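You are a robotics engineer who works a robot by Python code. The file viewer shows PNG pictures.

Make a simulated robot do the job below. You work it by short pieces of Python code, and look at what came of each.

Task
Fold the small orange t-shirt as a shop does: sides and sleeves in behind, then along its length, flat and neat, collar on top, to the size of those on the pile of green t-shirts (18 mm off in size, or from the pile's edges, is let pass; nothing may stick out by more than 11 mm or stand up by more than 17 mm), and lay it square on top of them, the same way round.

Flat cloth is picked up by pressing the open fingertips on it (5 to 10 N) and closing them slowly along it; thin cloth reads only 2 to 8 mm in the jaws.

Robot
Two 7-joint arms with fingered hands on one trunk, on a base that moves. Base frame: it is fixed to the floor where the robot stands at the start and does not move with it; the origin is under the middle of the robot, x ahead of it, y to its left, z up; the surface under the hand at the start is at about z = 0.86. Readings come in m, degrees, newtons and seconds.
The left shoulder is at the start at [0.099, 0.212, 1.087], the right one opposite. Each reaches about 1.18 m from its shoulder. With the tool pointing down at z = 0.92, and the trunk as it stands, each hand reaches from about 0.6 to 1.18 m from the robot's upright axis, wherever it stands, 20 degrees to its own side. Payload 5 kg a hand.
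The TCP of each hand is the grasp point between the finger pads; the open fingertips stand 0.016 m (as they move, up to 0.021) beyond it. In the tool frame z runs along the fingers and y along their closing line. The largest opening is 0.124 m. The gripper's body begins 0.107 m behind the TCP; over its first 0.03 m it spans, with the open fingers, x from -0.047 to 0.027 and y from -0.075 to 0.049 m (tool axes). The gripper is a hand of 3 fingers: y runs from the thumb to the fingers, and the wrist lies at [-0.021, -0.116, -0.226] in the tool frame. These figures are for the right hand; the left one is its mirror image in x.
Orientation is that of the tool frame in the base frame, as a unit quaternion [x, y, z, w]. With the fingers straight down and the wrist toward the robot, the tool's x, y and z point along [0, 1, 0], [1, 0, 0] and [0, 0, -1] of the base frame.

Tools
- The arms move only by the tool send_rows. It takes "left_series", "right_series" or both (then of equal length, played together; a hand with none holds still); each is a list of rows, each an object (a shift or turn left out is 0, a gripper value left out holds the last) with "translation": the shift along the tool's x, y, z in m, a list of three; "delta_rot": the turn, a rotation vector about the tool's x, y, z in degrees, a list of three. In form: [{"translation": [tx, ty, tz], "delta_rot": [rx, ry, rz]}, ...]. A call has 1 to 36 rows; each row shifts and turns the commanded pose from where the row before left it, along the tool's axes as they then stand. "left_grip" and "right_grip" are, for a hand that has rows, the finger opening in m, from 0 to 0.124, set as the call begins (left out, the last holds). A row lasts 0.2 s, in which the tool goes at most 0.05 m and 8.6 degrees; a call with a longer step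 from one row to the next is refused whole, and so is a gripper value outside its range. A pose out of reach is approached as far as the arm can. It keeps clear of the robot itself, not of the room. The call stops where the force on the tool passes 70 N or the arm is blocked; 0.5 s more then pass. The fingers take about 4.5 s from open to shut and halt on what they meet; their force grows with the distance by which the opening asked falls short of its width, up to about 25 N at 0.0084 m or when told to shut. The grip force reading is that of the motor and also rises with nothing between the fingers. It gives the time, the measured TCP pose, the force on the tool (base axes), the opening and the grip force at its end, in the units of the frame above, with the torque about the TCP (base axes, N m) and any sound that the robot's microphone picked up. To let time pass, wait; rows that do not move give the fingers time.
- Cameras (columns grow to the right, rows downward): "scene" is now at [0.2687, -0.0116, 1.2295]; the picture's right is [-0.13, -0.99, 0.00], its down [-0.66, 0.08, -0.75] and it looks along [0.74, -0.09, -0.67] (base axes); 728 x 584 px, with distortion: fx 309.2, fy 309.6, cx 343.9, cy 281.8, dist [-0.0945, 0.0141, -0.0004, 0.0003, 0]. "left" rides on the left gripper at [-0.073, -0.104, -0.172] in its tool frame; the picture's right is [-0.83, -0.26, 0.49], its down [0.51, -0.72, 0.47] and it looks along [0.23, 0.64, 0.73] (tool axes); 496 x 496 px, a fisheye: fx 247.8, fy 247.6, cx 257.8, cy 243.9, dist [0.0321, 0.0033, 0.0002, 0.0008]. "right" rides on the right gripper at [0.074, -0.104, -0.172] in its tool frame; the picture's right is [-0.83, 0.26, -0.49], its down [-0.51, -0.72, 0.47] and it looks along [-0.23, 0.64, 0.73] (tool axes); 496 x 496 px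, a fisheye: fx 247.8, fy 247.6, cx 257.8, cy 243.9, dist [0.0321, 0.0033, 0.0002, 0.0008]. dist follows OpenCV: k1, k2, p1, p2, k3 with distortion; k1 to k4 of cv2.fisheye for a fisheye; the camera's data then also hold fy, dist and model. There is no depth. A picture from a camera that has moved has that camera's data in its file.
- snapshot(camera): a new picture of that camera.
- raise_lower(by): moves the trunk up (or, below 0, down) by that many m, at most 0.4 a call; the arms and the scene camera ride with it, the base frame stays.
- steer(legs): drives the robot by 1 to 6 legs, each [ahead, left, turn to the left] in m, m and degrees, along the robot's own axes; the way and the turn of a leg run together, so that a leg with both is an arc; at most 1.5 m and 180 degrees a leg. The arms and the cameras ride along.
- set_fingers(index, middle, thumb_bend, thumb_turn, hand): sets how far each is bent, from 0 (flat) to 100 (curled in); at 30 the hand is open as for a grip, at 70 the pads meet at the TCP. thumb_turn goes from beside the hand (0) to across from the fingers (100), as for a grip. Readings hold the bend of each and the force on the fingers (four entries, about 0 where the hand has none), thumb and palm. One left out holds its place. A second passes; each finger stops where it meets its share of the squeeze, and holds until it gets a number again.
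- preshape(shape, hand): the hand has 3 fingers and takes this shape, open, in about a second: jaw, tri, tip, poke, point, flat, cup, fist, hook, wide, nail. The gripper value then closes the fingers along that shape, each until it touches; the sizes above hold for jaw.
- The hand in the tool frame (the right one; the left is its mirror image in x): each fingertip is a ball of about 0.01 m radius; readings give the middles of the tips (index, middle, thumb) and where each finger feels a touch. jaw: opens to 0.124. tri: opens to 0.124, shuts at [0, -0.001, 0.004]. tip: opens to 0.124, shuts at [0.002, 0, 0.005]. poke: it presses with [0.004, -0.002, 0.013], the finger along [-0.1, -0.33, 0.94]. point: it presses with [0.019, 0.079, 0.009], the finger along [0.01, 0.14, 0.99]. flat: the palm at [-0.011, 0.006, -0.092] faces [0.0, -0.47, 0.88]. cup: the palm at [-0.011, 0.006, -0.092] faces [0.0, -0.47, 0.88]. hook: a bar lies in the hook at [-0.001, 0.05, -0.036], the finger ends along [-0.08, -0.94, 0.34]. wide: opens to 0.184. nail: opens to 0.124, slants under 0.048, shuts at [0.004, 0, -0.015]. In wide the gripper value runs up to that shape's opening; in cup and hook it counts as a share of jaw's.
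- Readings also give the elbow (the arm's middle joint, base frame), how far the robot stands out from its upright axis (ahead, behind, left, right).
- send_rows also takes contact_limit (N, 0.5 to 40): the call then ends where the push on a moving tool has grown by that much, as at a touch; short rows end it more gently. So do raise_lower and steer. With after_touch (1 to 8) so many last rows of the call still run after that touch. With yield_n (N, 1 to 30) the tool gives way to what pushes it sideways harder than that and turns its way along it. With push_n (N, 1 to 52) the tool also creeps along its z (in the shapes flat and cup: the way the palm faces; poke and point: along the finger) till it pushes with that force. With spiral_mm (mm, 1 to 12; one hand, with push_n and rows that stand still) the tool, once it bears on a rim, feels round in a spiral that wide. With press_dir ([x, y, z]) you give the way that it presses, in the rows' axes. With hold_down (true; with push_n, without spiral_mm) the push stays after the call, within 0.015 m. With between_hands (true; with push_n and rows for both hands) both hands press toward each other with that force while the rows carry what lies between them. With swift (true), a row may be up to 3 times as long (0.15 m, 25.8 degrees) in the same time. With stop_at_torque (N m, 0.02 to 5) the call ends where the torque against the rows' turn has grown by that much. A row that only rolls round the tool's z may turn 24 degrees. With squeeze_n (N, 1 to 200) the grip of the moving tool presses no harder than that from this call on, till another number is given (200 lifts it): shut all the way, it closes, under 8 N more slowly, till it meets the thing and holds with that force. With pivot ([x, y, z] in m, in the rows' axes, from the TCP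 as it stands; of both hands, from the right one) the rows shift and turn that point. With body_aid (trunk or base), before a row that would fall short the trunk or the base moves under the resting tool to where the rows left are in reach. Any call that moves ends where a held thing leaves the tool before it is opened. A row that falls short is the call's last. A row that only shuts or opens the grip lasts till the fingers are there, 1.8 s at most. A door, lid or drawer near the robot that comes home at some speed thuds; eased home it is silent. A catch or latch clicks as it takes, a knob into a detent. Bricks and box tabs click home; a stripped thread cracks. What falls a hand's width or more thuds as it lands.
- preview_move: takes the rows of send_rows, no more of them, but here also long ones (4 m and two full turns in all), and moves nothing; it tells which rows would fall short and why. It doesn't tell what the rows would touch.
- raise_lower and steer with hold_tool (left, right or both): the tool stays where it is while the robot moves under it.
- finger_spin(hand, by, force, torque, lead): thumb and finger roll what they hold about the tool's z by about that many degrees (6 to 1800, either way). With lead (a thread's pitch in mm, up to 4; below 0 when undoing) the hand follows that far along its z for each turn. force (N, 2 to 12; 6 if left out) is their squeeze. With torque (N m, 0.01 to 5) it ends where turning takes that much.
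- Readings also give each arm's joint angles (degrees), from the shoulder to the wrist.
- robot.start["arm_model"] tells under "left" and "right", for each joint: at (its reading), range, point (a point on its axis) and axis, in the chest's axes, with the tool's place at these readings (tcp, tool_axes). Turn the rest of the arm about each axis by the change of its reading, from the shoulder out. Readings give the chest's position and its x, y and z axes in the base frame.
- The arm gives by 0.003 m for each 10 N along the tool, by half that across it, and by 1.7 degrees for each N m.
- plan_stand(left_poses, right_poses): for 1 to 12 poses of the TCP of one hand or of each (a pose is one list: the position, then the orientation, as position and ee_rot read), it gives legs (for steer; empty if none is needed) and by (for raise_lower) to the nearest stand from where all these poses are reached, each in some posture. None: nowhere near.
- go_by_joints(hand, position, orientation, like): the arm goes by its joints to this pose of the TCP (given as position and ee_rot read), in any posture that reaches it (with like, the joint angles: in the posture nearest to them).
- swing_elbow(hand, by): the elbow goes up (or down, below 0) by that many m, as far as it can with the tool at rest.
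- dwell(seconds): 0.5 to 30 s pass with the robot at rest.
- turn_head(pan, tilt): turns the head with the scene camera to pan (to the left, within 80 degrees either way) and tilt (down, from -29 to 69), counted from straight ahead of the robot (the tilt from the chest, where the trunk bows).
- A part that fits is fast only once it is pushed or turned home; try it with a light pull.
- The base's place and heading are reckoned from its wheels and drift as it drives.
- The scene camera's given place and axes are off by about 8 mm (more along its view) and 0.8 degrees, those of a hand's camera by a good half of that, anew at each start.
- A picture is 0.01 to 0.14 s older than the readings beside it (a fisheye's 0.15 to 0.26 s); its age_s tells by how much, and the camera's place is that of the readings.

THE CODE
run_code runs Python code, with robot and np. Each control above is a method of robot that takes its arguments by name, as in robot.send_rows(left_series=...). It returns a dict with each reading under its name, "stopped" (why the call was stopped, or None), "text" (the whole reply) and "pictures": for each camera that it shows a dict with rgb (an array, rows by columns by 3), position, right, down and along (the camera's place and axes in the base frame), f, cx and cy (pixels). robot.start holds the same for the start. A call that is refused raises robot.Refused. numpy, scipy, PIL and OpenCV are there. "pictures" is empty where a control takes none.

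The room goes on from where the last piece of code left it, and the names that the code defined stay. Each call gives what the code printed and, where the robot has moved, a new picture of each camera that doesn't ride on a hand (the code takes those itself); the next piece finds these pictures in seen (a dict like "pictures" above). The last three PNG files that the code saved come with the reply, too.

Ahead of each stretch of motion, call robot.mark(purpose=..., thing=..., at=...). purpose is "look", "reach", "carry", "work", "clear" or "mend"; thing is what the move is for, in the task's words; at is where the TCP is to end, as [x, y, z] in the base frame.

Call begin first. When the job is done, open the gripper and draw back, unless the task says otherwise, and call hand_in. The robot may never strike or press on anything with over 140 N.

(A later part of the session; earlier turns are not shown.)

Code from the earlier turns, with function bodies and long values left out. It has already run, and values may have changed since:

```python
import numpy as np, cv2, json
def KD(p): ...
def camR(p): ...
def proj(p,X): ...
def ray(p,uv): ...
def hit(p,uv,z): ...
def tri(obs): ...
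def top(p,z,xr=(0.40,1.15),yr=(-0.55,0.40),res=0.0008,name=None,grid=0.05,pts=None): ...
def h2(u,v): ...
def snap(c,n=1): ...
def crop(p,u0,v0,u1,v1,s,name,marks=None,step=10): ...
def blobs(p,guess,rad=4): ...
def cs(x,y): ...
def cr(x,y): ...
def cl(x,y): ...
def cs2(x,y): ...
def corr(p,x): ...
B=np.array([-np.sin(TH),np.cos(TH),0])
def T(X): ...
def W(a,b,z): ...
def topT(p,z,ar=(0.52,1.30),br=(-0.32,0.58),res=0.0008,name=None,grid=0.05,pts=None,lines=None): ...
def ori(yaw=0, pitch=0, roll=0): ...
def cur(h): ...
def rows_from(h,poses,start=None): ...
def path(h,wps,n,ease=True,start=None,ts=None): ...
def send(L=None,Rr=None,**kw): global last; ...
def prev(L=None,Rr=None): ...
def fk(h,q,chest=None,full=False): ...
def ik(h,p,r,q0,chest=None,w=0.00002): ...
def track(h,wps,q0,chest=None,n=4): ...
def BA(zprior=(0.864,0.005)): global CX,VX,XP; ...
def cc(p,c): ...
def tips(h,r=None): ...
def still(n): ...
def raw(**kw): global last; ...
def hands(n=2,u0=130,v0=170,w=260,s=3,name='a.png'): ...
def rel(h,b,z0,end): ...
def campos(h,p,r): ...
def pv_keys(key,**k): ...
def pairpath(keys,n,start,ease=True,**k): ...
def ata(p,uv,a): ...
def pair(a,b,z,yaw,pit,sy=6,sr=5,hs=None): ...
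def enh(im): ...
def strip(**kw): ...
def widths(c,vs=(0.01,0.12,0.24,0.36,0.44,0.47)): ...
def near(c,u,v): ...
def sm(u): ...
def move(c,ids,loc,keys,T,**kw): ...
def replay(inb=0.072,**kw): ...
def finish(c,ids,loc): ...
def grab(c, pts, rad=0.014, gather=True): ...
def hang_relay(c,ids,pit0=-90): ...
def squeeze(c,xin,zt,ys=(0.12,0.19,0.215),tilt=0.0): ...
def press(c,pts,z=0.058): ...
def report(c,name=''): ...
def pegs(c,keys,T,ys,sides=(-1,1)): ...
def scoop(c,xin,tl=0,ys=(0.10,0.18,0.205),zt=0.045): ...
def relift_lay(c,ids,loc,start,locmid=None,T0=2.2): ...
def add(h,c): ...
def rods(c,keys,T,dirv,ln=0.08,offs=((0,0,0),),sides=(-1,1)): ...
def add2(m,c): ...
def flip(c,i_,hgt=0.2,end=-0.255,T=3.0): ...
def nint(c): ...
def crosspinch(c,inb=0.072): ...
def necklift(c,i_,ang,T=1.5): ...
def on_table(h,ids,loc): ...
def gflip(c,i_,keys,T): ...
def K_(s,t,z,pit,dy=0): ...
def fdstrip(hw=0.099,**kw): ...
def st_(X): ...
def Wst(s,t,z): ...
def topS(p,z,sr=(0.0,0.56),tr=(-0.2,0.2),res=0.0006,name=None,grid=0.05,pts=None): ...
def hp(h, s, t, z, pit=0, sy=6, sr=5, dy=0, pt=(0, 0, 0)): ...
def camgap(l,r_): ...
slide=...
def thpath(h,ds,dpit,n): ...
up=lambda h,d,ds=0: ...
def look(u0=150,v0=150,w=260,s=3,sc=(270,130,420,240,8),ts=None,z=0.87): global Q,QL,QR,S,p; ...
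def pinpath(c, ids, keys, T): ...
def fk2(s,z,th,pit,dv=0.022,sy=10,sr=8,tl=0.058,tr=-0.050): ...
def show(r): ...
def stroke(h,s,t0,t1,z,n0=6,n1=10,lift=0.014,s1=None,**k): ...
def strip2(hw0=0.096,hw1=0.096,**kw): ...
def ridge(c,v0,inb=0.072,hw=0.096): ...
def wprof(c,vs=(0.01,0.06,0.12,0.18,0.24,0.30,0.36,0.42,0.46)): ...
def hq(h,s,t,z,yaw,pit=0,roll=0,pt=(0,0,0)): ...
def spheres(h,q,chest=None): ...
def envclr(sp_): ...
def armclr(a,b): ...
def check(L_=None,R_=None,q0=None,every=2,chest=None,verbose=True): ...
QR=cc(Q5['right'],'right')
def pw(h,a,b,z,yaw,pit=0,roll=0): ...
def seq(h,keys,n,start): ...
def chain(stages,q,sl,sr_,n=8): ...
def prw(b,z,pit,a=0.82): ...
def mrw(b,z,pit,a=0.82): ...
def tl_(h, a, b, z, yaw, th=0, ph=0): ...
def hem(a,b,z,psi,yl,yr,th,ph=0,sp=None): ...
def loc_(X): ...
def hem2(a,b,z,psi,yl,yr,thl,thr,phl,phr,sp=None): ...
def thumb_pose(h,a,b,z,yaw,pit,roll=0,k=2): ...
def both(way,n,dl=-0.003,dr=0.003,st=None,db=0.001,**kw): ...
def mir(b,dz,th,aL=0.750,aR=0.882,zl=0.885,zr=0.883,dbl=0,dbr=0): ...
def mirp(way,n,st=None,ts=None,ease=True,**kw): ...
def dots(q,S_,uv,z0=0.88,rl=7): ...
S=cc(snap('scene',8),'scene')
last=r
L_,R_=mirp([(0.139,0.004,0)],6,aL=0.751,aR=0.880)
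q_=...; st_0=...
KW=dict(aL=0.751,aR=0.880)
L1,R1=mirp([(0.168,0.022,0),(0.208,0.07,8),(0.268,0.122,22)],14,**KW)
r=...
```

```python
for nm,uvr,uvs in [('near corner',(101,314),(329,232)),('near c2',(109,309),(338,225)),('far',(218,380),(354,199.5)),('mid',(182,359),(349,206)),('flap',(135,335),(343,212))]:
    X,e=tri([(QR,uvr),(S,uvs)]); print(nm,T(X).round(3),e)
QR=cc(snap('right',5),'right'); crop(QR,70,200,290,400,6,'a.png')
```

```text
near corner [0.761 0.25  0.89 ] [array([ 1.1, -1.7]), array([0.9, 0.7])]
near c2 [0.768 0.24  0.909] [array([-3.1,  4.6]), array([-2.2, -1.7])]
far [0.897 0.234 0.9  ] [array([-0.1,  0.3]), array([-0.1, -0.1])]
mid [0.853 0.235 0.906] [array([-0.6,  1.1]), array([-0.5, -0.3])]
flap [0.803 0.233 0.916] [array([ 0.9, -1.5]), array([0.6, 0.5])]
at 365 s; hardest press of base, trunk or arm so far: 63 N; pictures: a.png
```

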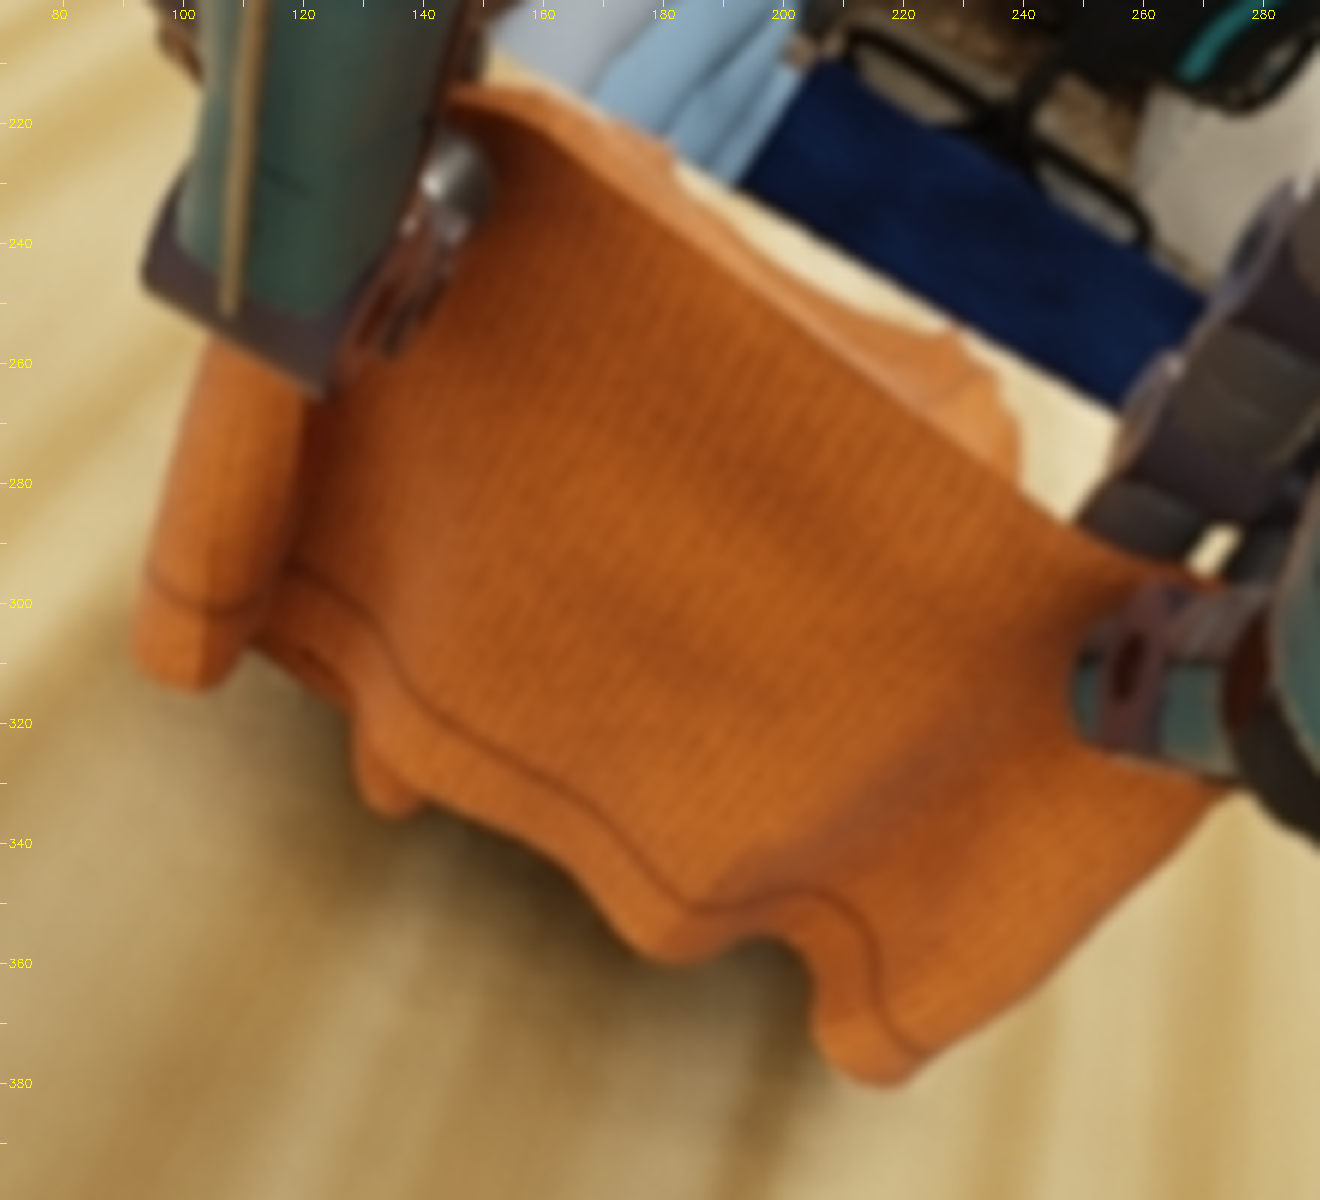

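```python
wa=[(0.266,0.108,35),(0.258,0.090,42),(0.238,0.074,42),(0.214,0.057,38)]
wb=[(0.182,0.033,31),(0.150,0.014,24)]
L1,R1=mirp(wa,14,**KW); q_=check(L1,R1)
q={h:np.array(last[h+'_joint angles'],float) for h in ('left','right')}
for i in range(0,14,2):
    for h,PP in (('left',L1),('right',R1)): q[h],e=ik(h,*PP[i],q[h])
    print(i,q['left'].round().tolist(),q['right'].round().tolist(),envclr(spheres('right',q['right'])))
L2,R2=mirp(wb,8,st=(L1[-1],R1[-1]),**KW); check(L2,R2,q0=q_)
r=prev(L1+L2,R1+R2)
```

```text
check {'arm': (0.052, 'hand-hand', 8), 'left': (0.111, 'hand-table', 13), 'right': (0.03, 'elbow-pile', 8)} ikerr 0.0 q [133.0, 9.0, -86.0, 76.0, 94.0, -97.0, -45.0] [109.0, 48.0, -68.0, 82.0, 137.0, -43.0, -62.0]
0 [131.0, 16.0, -76.0, 73.0, 102.0, -98.0, -52.0] [126.0, 40.0, -81.0, 76.0, 126.0, -50.0, -45.0] (np.float64(0.10609227838008926), 'elbow-pile')
2 [133.0, 15.0, -79.0, 74.0, 99.0, -99.0, -51.0] [123.0, 42.0, -78.0, 77.0, 129.0, -47.0, -48.0] (np.float64(0.08813792263891836), 'elbow-pile')
4 [134.0, 13.0, -82.0, 74.0, 97.0, -100.0, -50.0] [118.0, 43.0, -73.0, 79.0, 132.0, -43.0, -53.0] (np.float64(0.0631047584174921), 'elbow-pile')
6 [135.0, 12.0, -85.0, 75.0, 95.0, -100.0, -49.0] [113.0, 44.0, -69.0, 80.0, 136.0, -41.0, -59.0] (np.float64(0.04099226725123689), 'elbow-pile')
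8 [135.0, 10.0, -87.0, 75.0, 93.0, -100.0, -47.0] [109.0, 45.0, -67.0, 80.0, 138.0, -41.0, -63.0] (np.float64(0.029917018912574284), 'elbow-pile')
10 [134.0, 9.0, -87.0, 76.0, 93.0, -99.0, -46.0] [108.0, 47.0, -67.0, 81.0, 138.0, -42.0, -63.0] (np.float64(0.03528425885325644), 'fore-pile')
12 [133.0, 9.0, -86.0, 76.0, 94.0, -97.0, -45.0] [109.0, 48.0, -68.0, 81.0, 137.0, -43.0, -62.0] (np.float64(0.03747780468488949), 'wrist-box')
check {'arm': (0.052, 'hand-hand', 7), 'left': (0.089, 'hand-table', 7), 'right': (0.038, 'wrist-box', 0)} ikerr 0.0 q [126.0, 9.0, -82.0, 77.0, 97.0, -89.0, -44.0] [115.0, 52.0, -76.0, 83.0, 128.0, -49.0, -55.0]
every row is in reach
left fingertips at the last pose, as now bent (base frame): [[0.742, -0.142, 0.893], [0.765, -0.153, 0.893], [0.757, -0.134, 0.899]]
right fingertips at the last pose, as now bent (base frame): [[0.867, -0.183, 0.891], [0.888, -0.193, 0.89], [0.868, -0.203, 0.884]]
at 365 s; hardest press of base, trunk or arm so far: 63 N; pictures: scene
```

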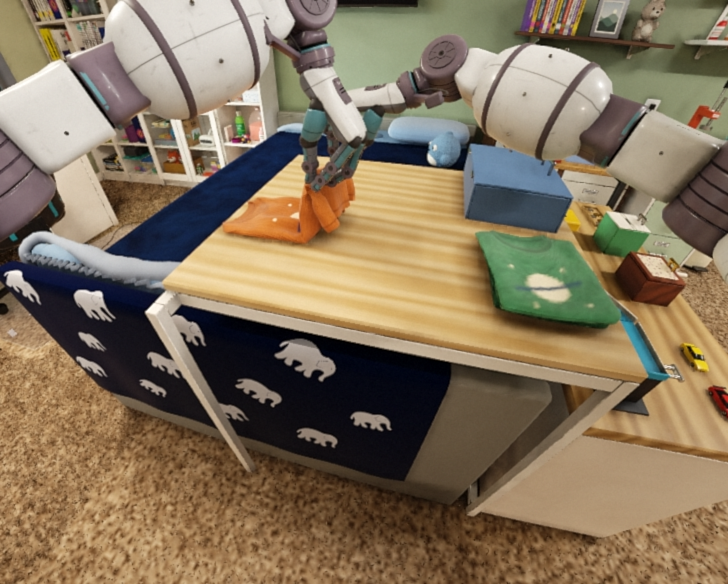

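```python
robot.mark(purpose='work',thing='orange t-shirt: turn the hem end under',at=[float(x) for x in L2[-1][0]])
r=send(L1[:8],R1[:8])
look(30,150,346,2,sc=(250,130,420,280,7))
print(envclr(spheres('right',np.array(last['right_joint angles'],float))))
```

```text
t 367.5 stopped None
left T [0.7509 0.2585 0.9759] z [-0.    0.67 -0.74] y [ 0.01 -0.74 -0.67] F [ 1.7  0.6 -0.5] gap 0.0 gf 25.3 ff [0.0, 0.0, 0.1, 0.1, 0.0, 0.1]
right T [0.8794 0.2577 0.9686] z [ 0.    0.67 -0.74] y [0.   0.74 0.67] F [-1.1  0.6 -0.7] gap 0.0 gf 24.5 ff [0.1, 0.1, 0.0, 0.1, 0.0, 0.0]
  elbows [0.427 0.464 1.153] [ 0.617 -0.315  1.001] j [134.0, 11.0, -85.0, 75.0, 92.0, -102.0, -48.0] [110.0, 45.0, -68.0, 80.0, 138.0, -40.0, -62.0]
(np.float64(0.033444268460613824), 'elbow-pile')
at 369 s; hardest press of base, trunk or arm so far: 63 N; pictures: scene, a.png, s.png
```

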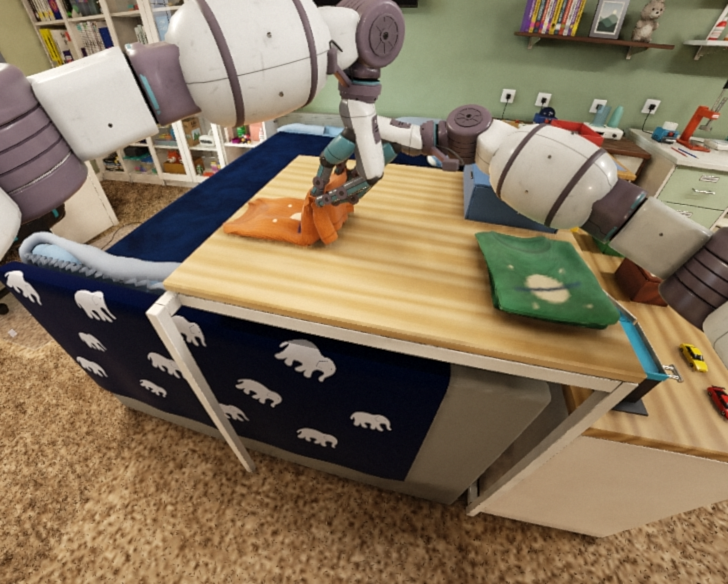

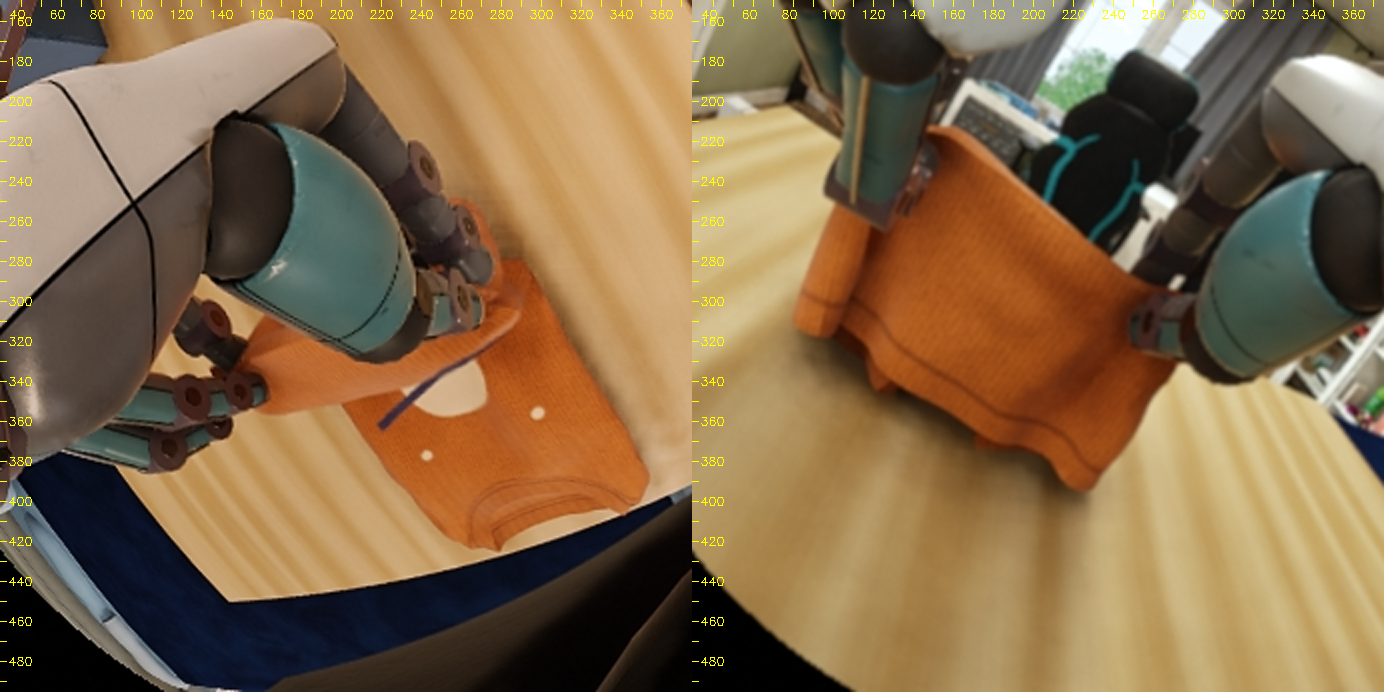

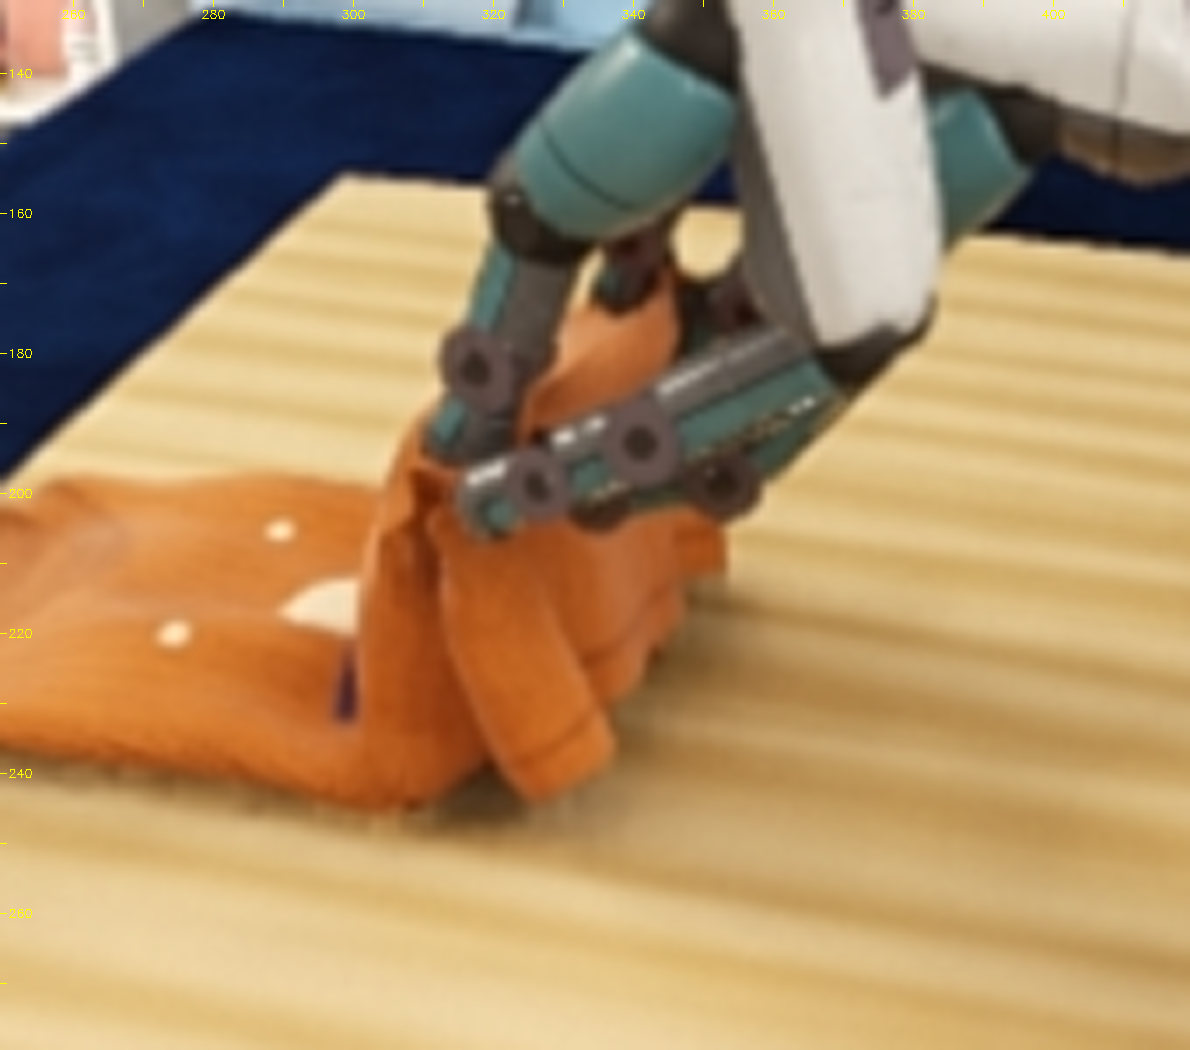

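```python
QR=cc(snap('right',5),'right'); S=cc(snap('scene',6),'scene'); crop(QR,70,230,290,410,6,'a.png'); crop(S,300,180,370,255,14,'s.png')
for nm,uvr,uvs in [('near corner',(82,314),(326,243.5)),('near c2',(98,318),(337,238)),('far',(227,395),(353,211))]:
    X,e=tri([(QR,uvr),(S,uvs)]); print(nm,T(X).round(3),e)
print(T(QR['position']))
for uv in [(82,314),(98,318),(124,345),(171,372),(227,395),(150,352),(195,375)]: print(uv,[T(hit(QR,[uv],z_)[0]).round(3).tolist() for z_ in (0.866,0.876)])
```

```text
near corner [0.747 0.254 0.871] [array([ 1.9, -1.9]), array([0.8, 1. ])]
near c2 [0.764 0.239 0.882] [array([-2.8,  2.7]), array([-0.9, -1.4])]
far [0.903 0.237 0.87 ] [array([-0.5,  0.7]), array([-0.2, -0.3])]
[0.80408765 0.06246963 1.03223513]
(82, 314) [[0.746, 0.256, 0.866], [0.749, 0.244, 0.876]]
(98, 318) [[0.76, 0.264, 0.866], [0.763, 0.252, 0.876]]
(124, 345) [[0.795, 0.248, 0.866], [0.796, 0.237, 0.876]]
(171, 372) [[0.845, 0.243, 0.866], [0.843, 0.232, 0.876]]
(227, 395) [[0.906, 0.242, 0.866], [0.9, 0.231, 0.876]]
(150, 352) [[0.821, 0.256, 0.866], [0.82, 0.245, 0.876]]
(195, 375) [[0.87, 0.253, 0.866], [0.866, 0.242, 0.876]]
at 369 s; hardest press of base, trunk or arm so far: 63 N; pictures: a.png, s.png
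```

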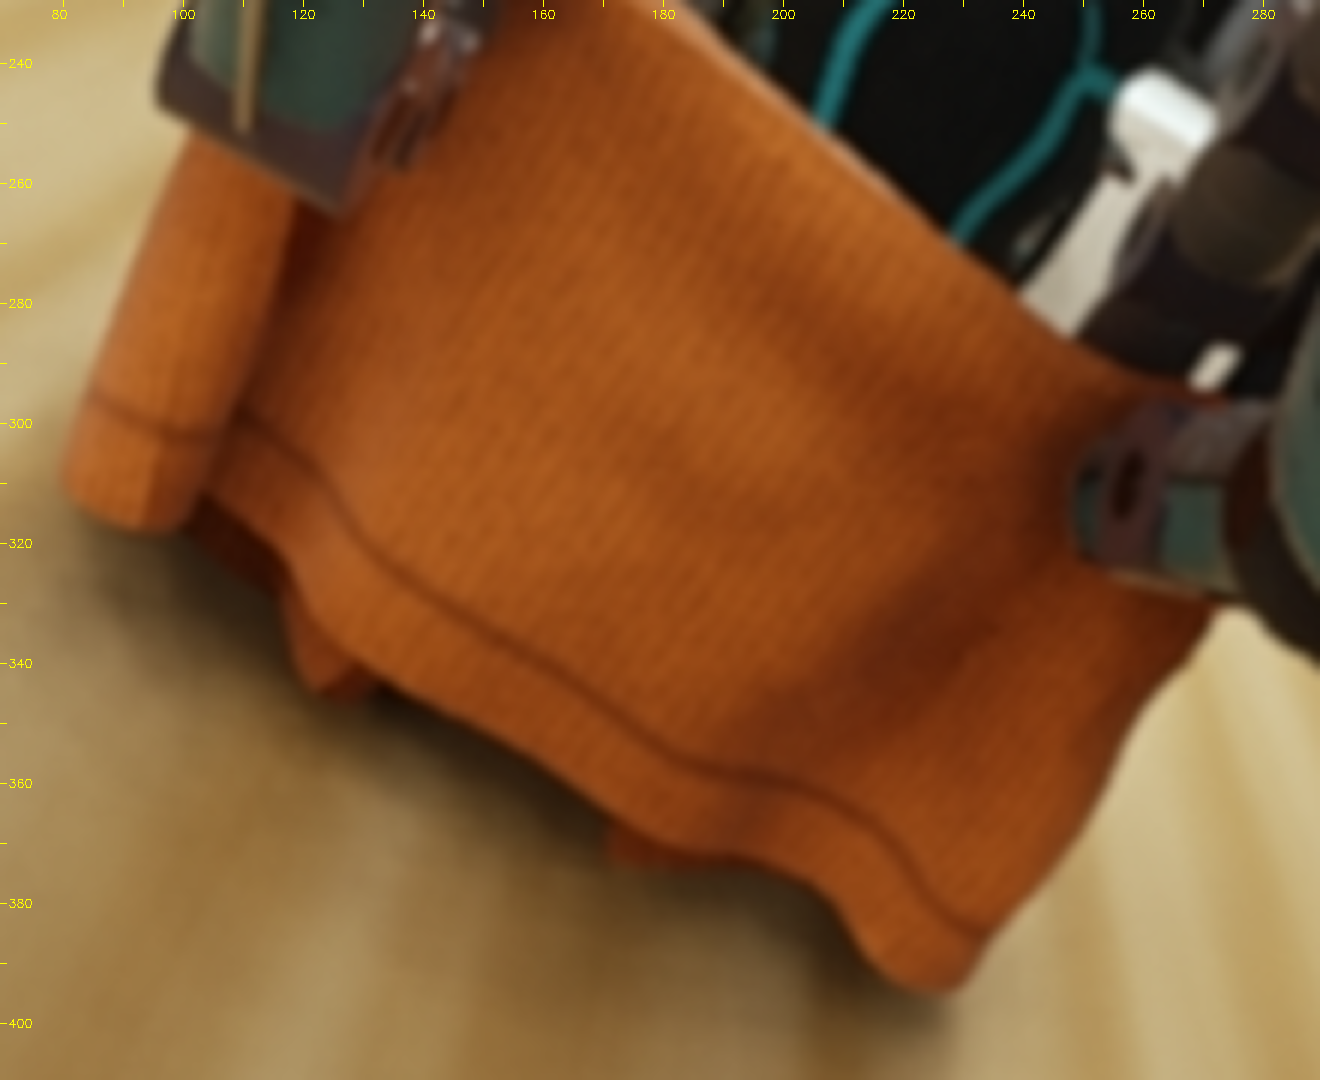

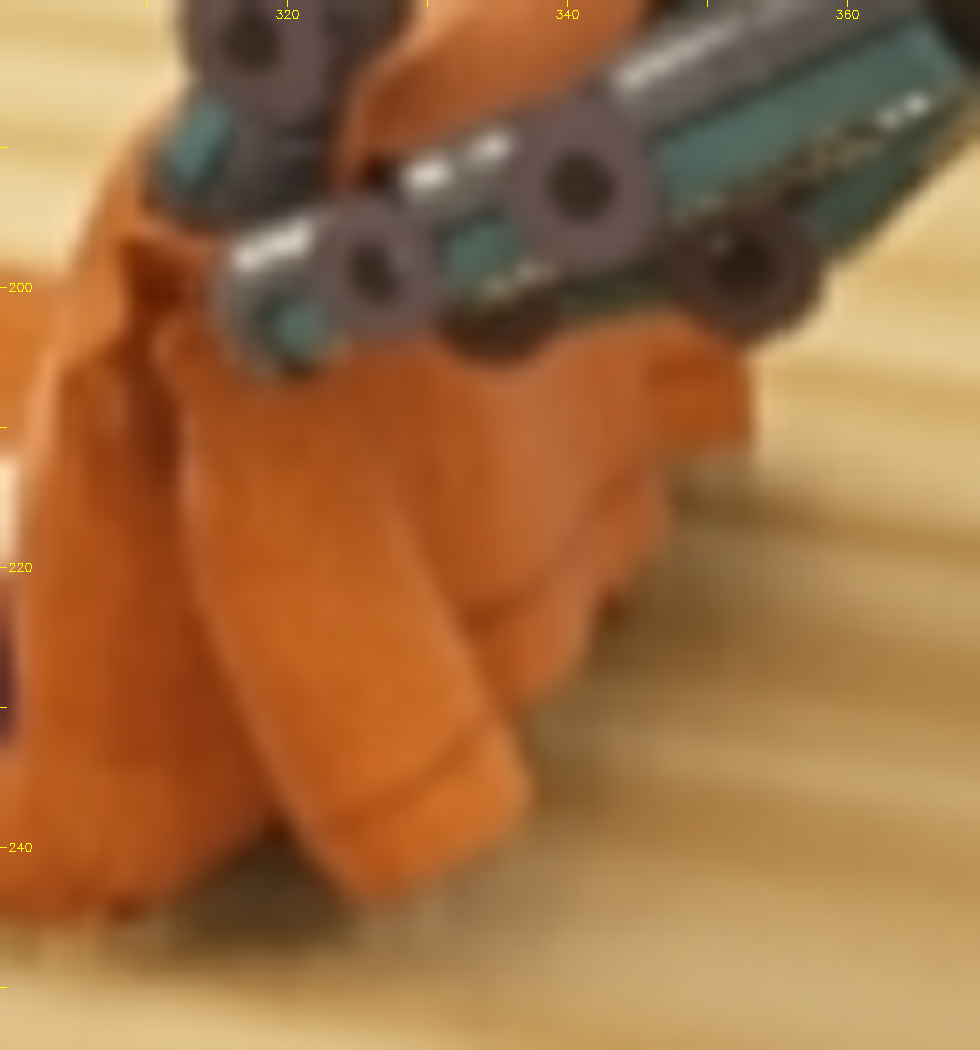

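```python
wa=[(0.243,0.084,42),(0.224,0.072,41),(0.203,0.056,38)]
L1,R1=mirp(wa,8,**KW); q_=check(L1,R1)
L2,R2=mirp([(0.178,0.035,32),(0.150,0.015,25)],8,st=(L1[-1],R1[-1]),**KW); check(L2,R2,q0=q_)
r=send(L1,R1)
QR=cc(snap('right',3),'right'); S=cc(snap('scene',4),'scene'); crop(QR,40,190,300,420,5,'a.png'); crop(S,290,170,410,270,10,'s.png')
```

```text
check {'arm': (0.052, 'hand-hand', 0), 'left': (0.11, 'hand-table', 7), 'right': (0.035, 'elbow-pile', 0)} ikerr 0.0 q [132.0, 8.0, -86.0, 75.0, 94.0, -97.0, -45.0] [109.0, 49.0, -69.0, 82.0, 138.0, -43.0, -63.0]
check {'arm': (0.052, 'hand-hand', 7), 'left': (0.088, 'hand-table', 7), 'right': (0.037, 'wrist-box', 0)} ikerr 0.0 q [126.0, 9.0, -82.0, 76.0, 97.0, -89.0, -44.0] [114.0, 53.0, -76.0, 83.0, 130.0, -49.0, -56.0]
t 370.9 stopped None
left T [0.7499 0.2032 0.9405] z [ 0.    0.62 -0.79] y [-0.01 -0.79 -0.62] F [ 1.7  0.5 -0.4] gap 0.0 gf 24.8 ff [0.0, 0.0, 0.0, 0.0, 0.0, 0.0]
right T [0.88   0.2035 0.9351] z [ 0.    0.62 -0.79] y [-0.    0.79  0.62] F [-0.7  0.5 -0.1] gap 0.0 gf 25.1 ff [0.1, 0.0, 0.0, 0.1, 0.0, 0.0]
  elbows [0.441 0.443 1.131] [ 0.602 -0.352  1.   ] j [131.0, 8.0, -84.0, 76.0, 92.0, -98.0, -45.0] [109.0, 49.0, -69.0, 82.0, 138.0, -43.0, -64.0]
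at 371 s; hardest press of base, trunk or arm so far: 63 N; pictures: scene, a.png, s.png
```

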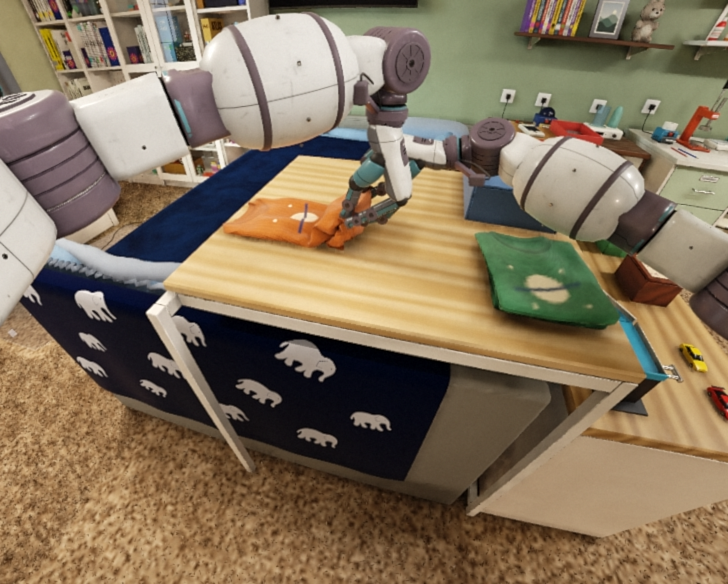

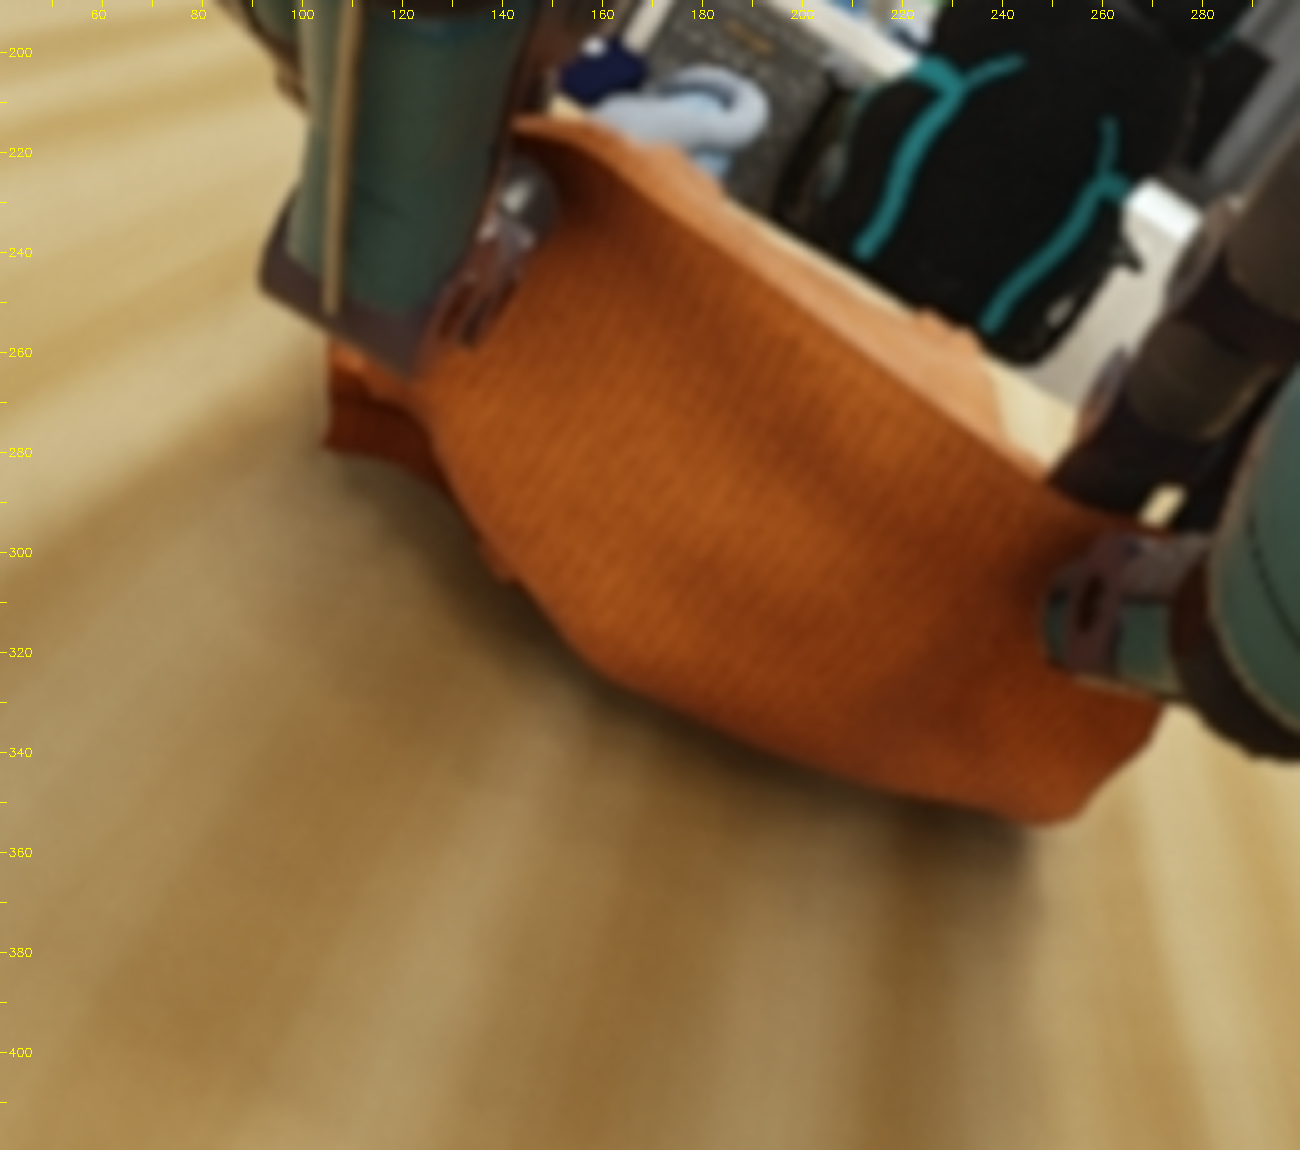

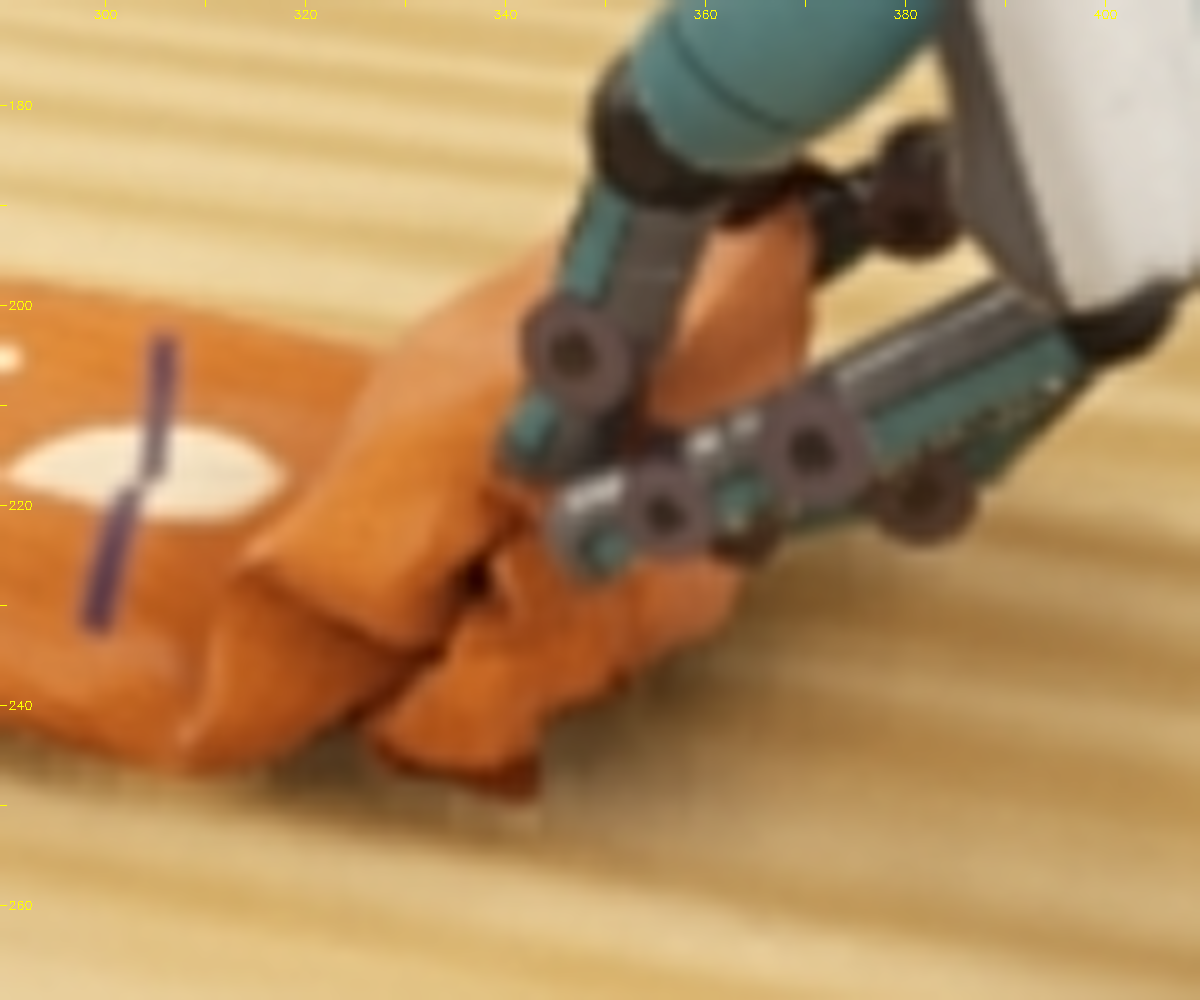

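```python
X,e=tri([(QR,(104,279)),(S,(343,248.5))]); print(T(X).round(3),e)
for uv in [(343,248),(326,243),(343,241),(308,246)]: print(uv,[T(hit(S,[uv],z_)[0]).round(3).tolist() for z_ in (0.866,0.88)])
QL=cc(snap('left',3),'left'); crop(QL,140,200,400,440,5,'b.png')
```

```text
[0.749 0.22  0.866] [array([ 0.8, -0.6]), array([0.2, 0.4])]
(343, 248) [[0.752, 0.221, 0.866], [0.732, 0.216, 0.88]]
(326, 243) [[0.76, 0.26, 0.866], [0.741, 0.253, 0.88]]
(343, 241) [[0.777, 0.227, 0.866], [0.756, 0.222, 0.88]]
(308, 246) [[0.741, 0.292, 0.866], [0.722, 0.284, 0.88]]
at 371 s; hardest press of base, trunk or arm so far: 63 N; pictures: b.png
```

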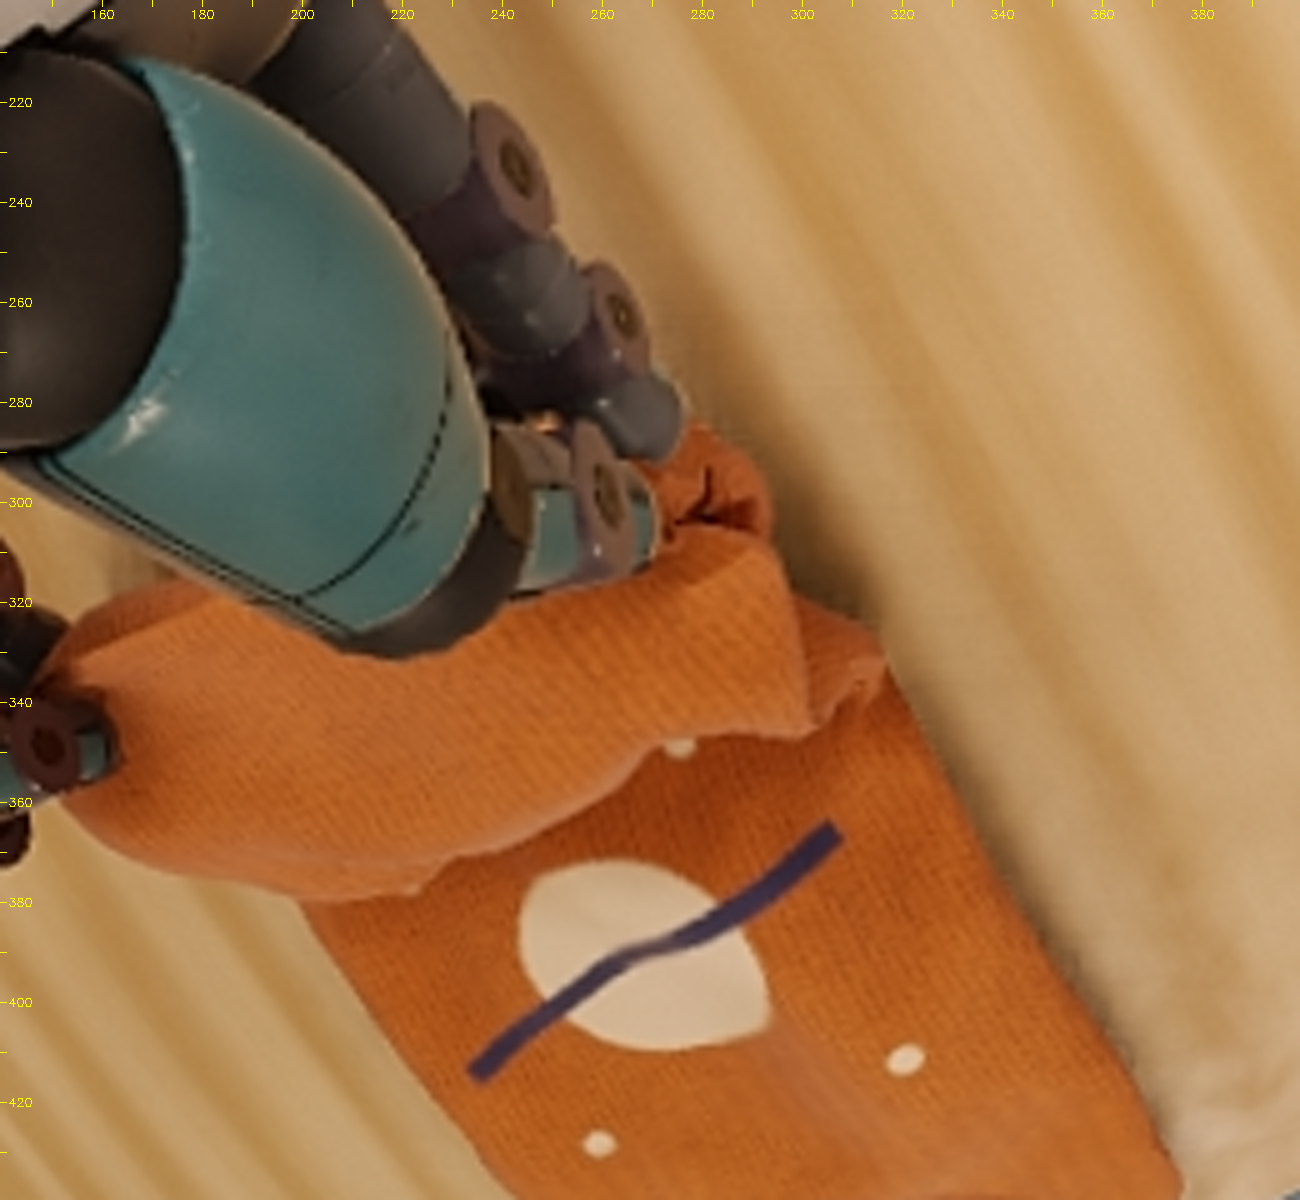

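```python
kl=mir(0.163,0.064,36,**KW)[0]; kr=mir(0.166,0.054,36,**KW)[1]
L1=path('left',[kl],6); R1=path('right',[kr],6); check(L1,R1)
r=send(L1,R1)
QR=cc(snap('right',3),'right'); S=cc(snap('scene',4),'scene'); crop(QR,40,190,300,420,5,'a.png'); crop(S,290,170,410,270,10,'s.png')
```

```text
check {'arm': (0.051, 'hand-cam', 5), 'left': (0.11, 'hand-table', 0), 'right': (0.037, 'wrist-box', 0)} ikerr 0.0 q [131.0, 5.0, -83.0, 74.0, 94.0, -98.0, -43.0] [109.0, 53.0, -69.0, 83.0, 138.0, -46.0, -63.0]
t 372.7 stopped None
left T [0.752  0.163  0.9487] z [-0.    0.59 -0.81] y [-0.   -0.81 -0.59] F [ 1.7  1.1 -0.8] gap 0.0 gf 24.8 ff [0.0, 0.1, 0.0, 0.0, 0.0, 0.0]
right T [0.88   0.1659 0.9326] z [ 0.    0.59 -0.81] y [0.   0.81 0.59] F [-0.7  0.4 -0.4] gap 0.0 gf 25.2 ff [0.1, 0.0, 0.1, 0.0, 0.1, 0.0]
  elbows [0.452 0.42  1.13 ] [ 0.592 -0.375  1.004] j [131.0, 5.0, -82.0, 74.0, 93.0, -98.0, -43.0] [109.0, 52.0, -68.0, 83.0, 137.0, -46.0, -62.0]
at 373 s; hardest press of base, trunk or arm so far: 63 N; pictures: scene, a.png, s.png
```

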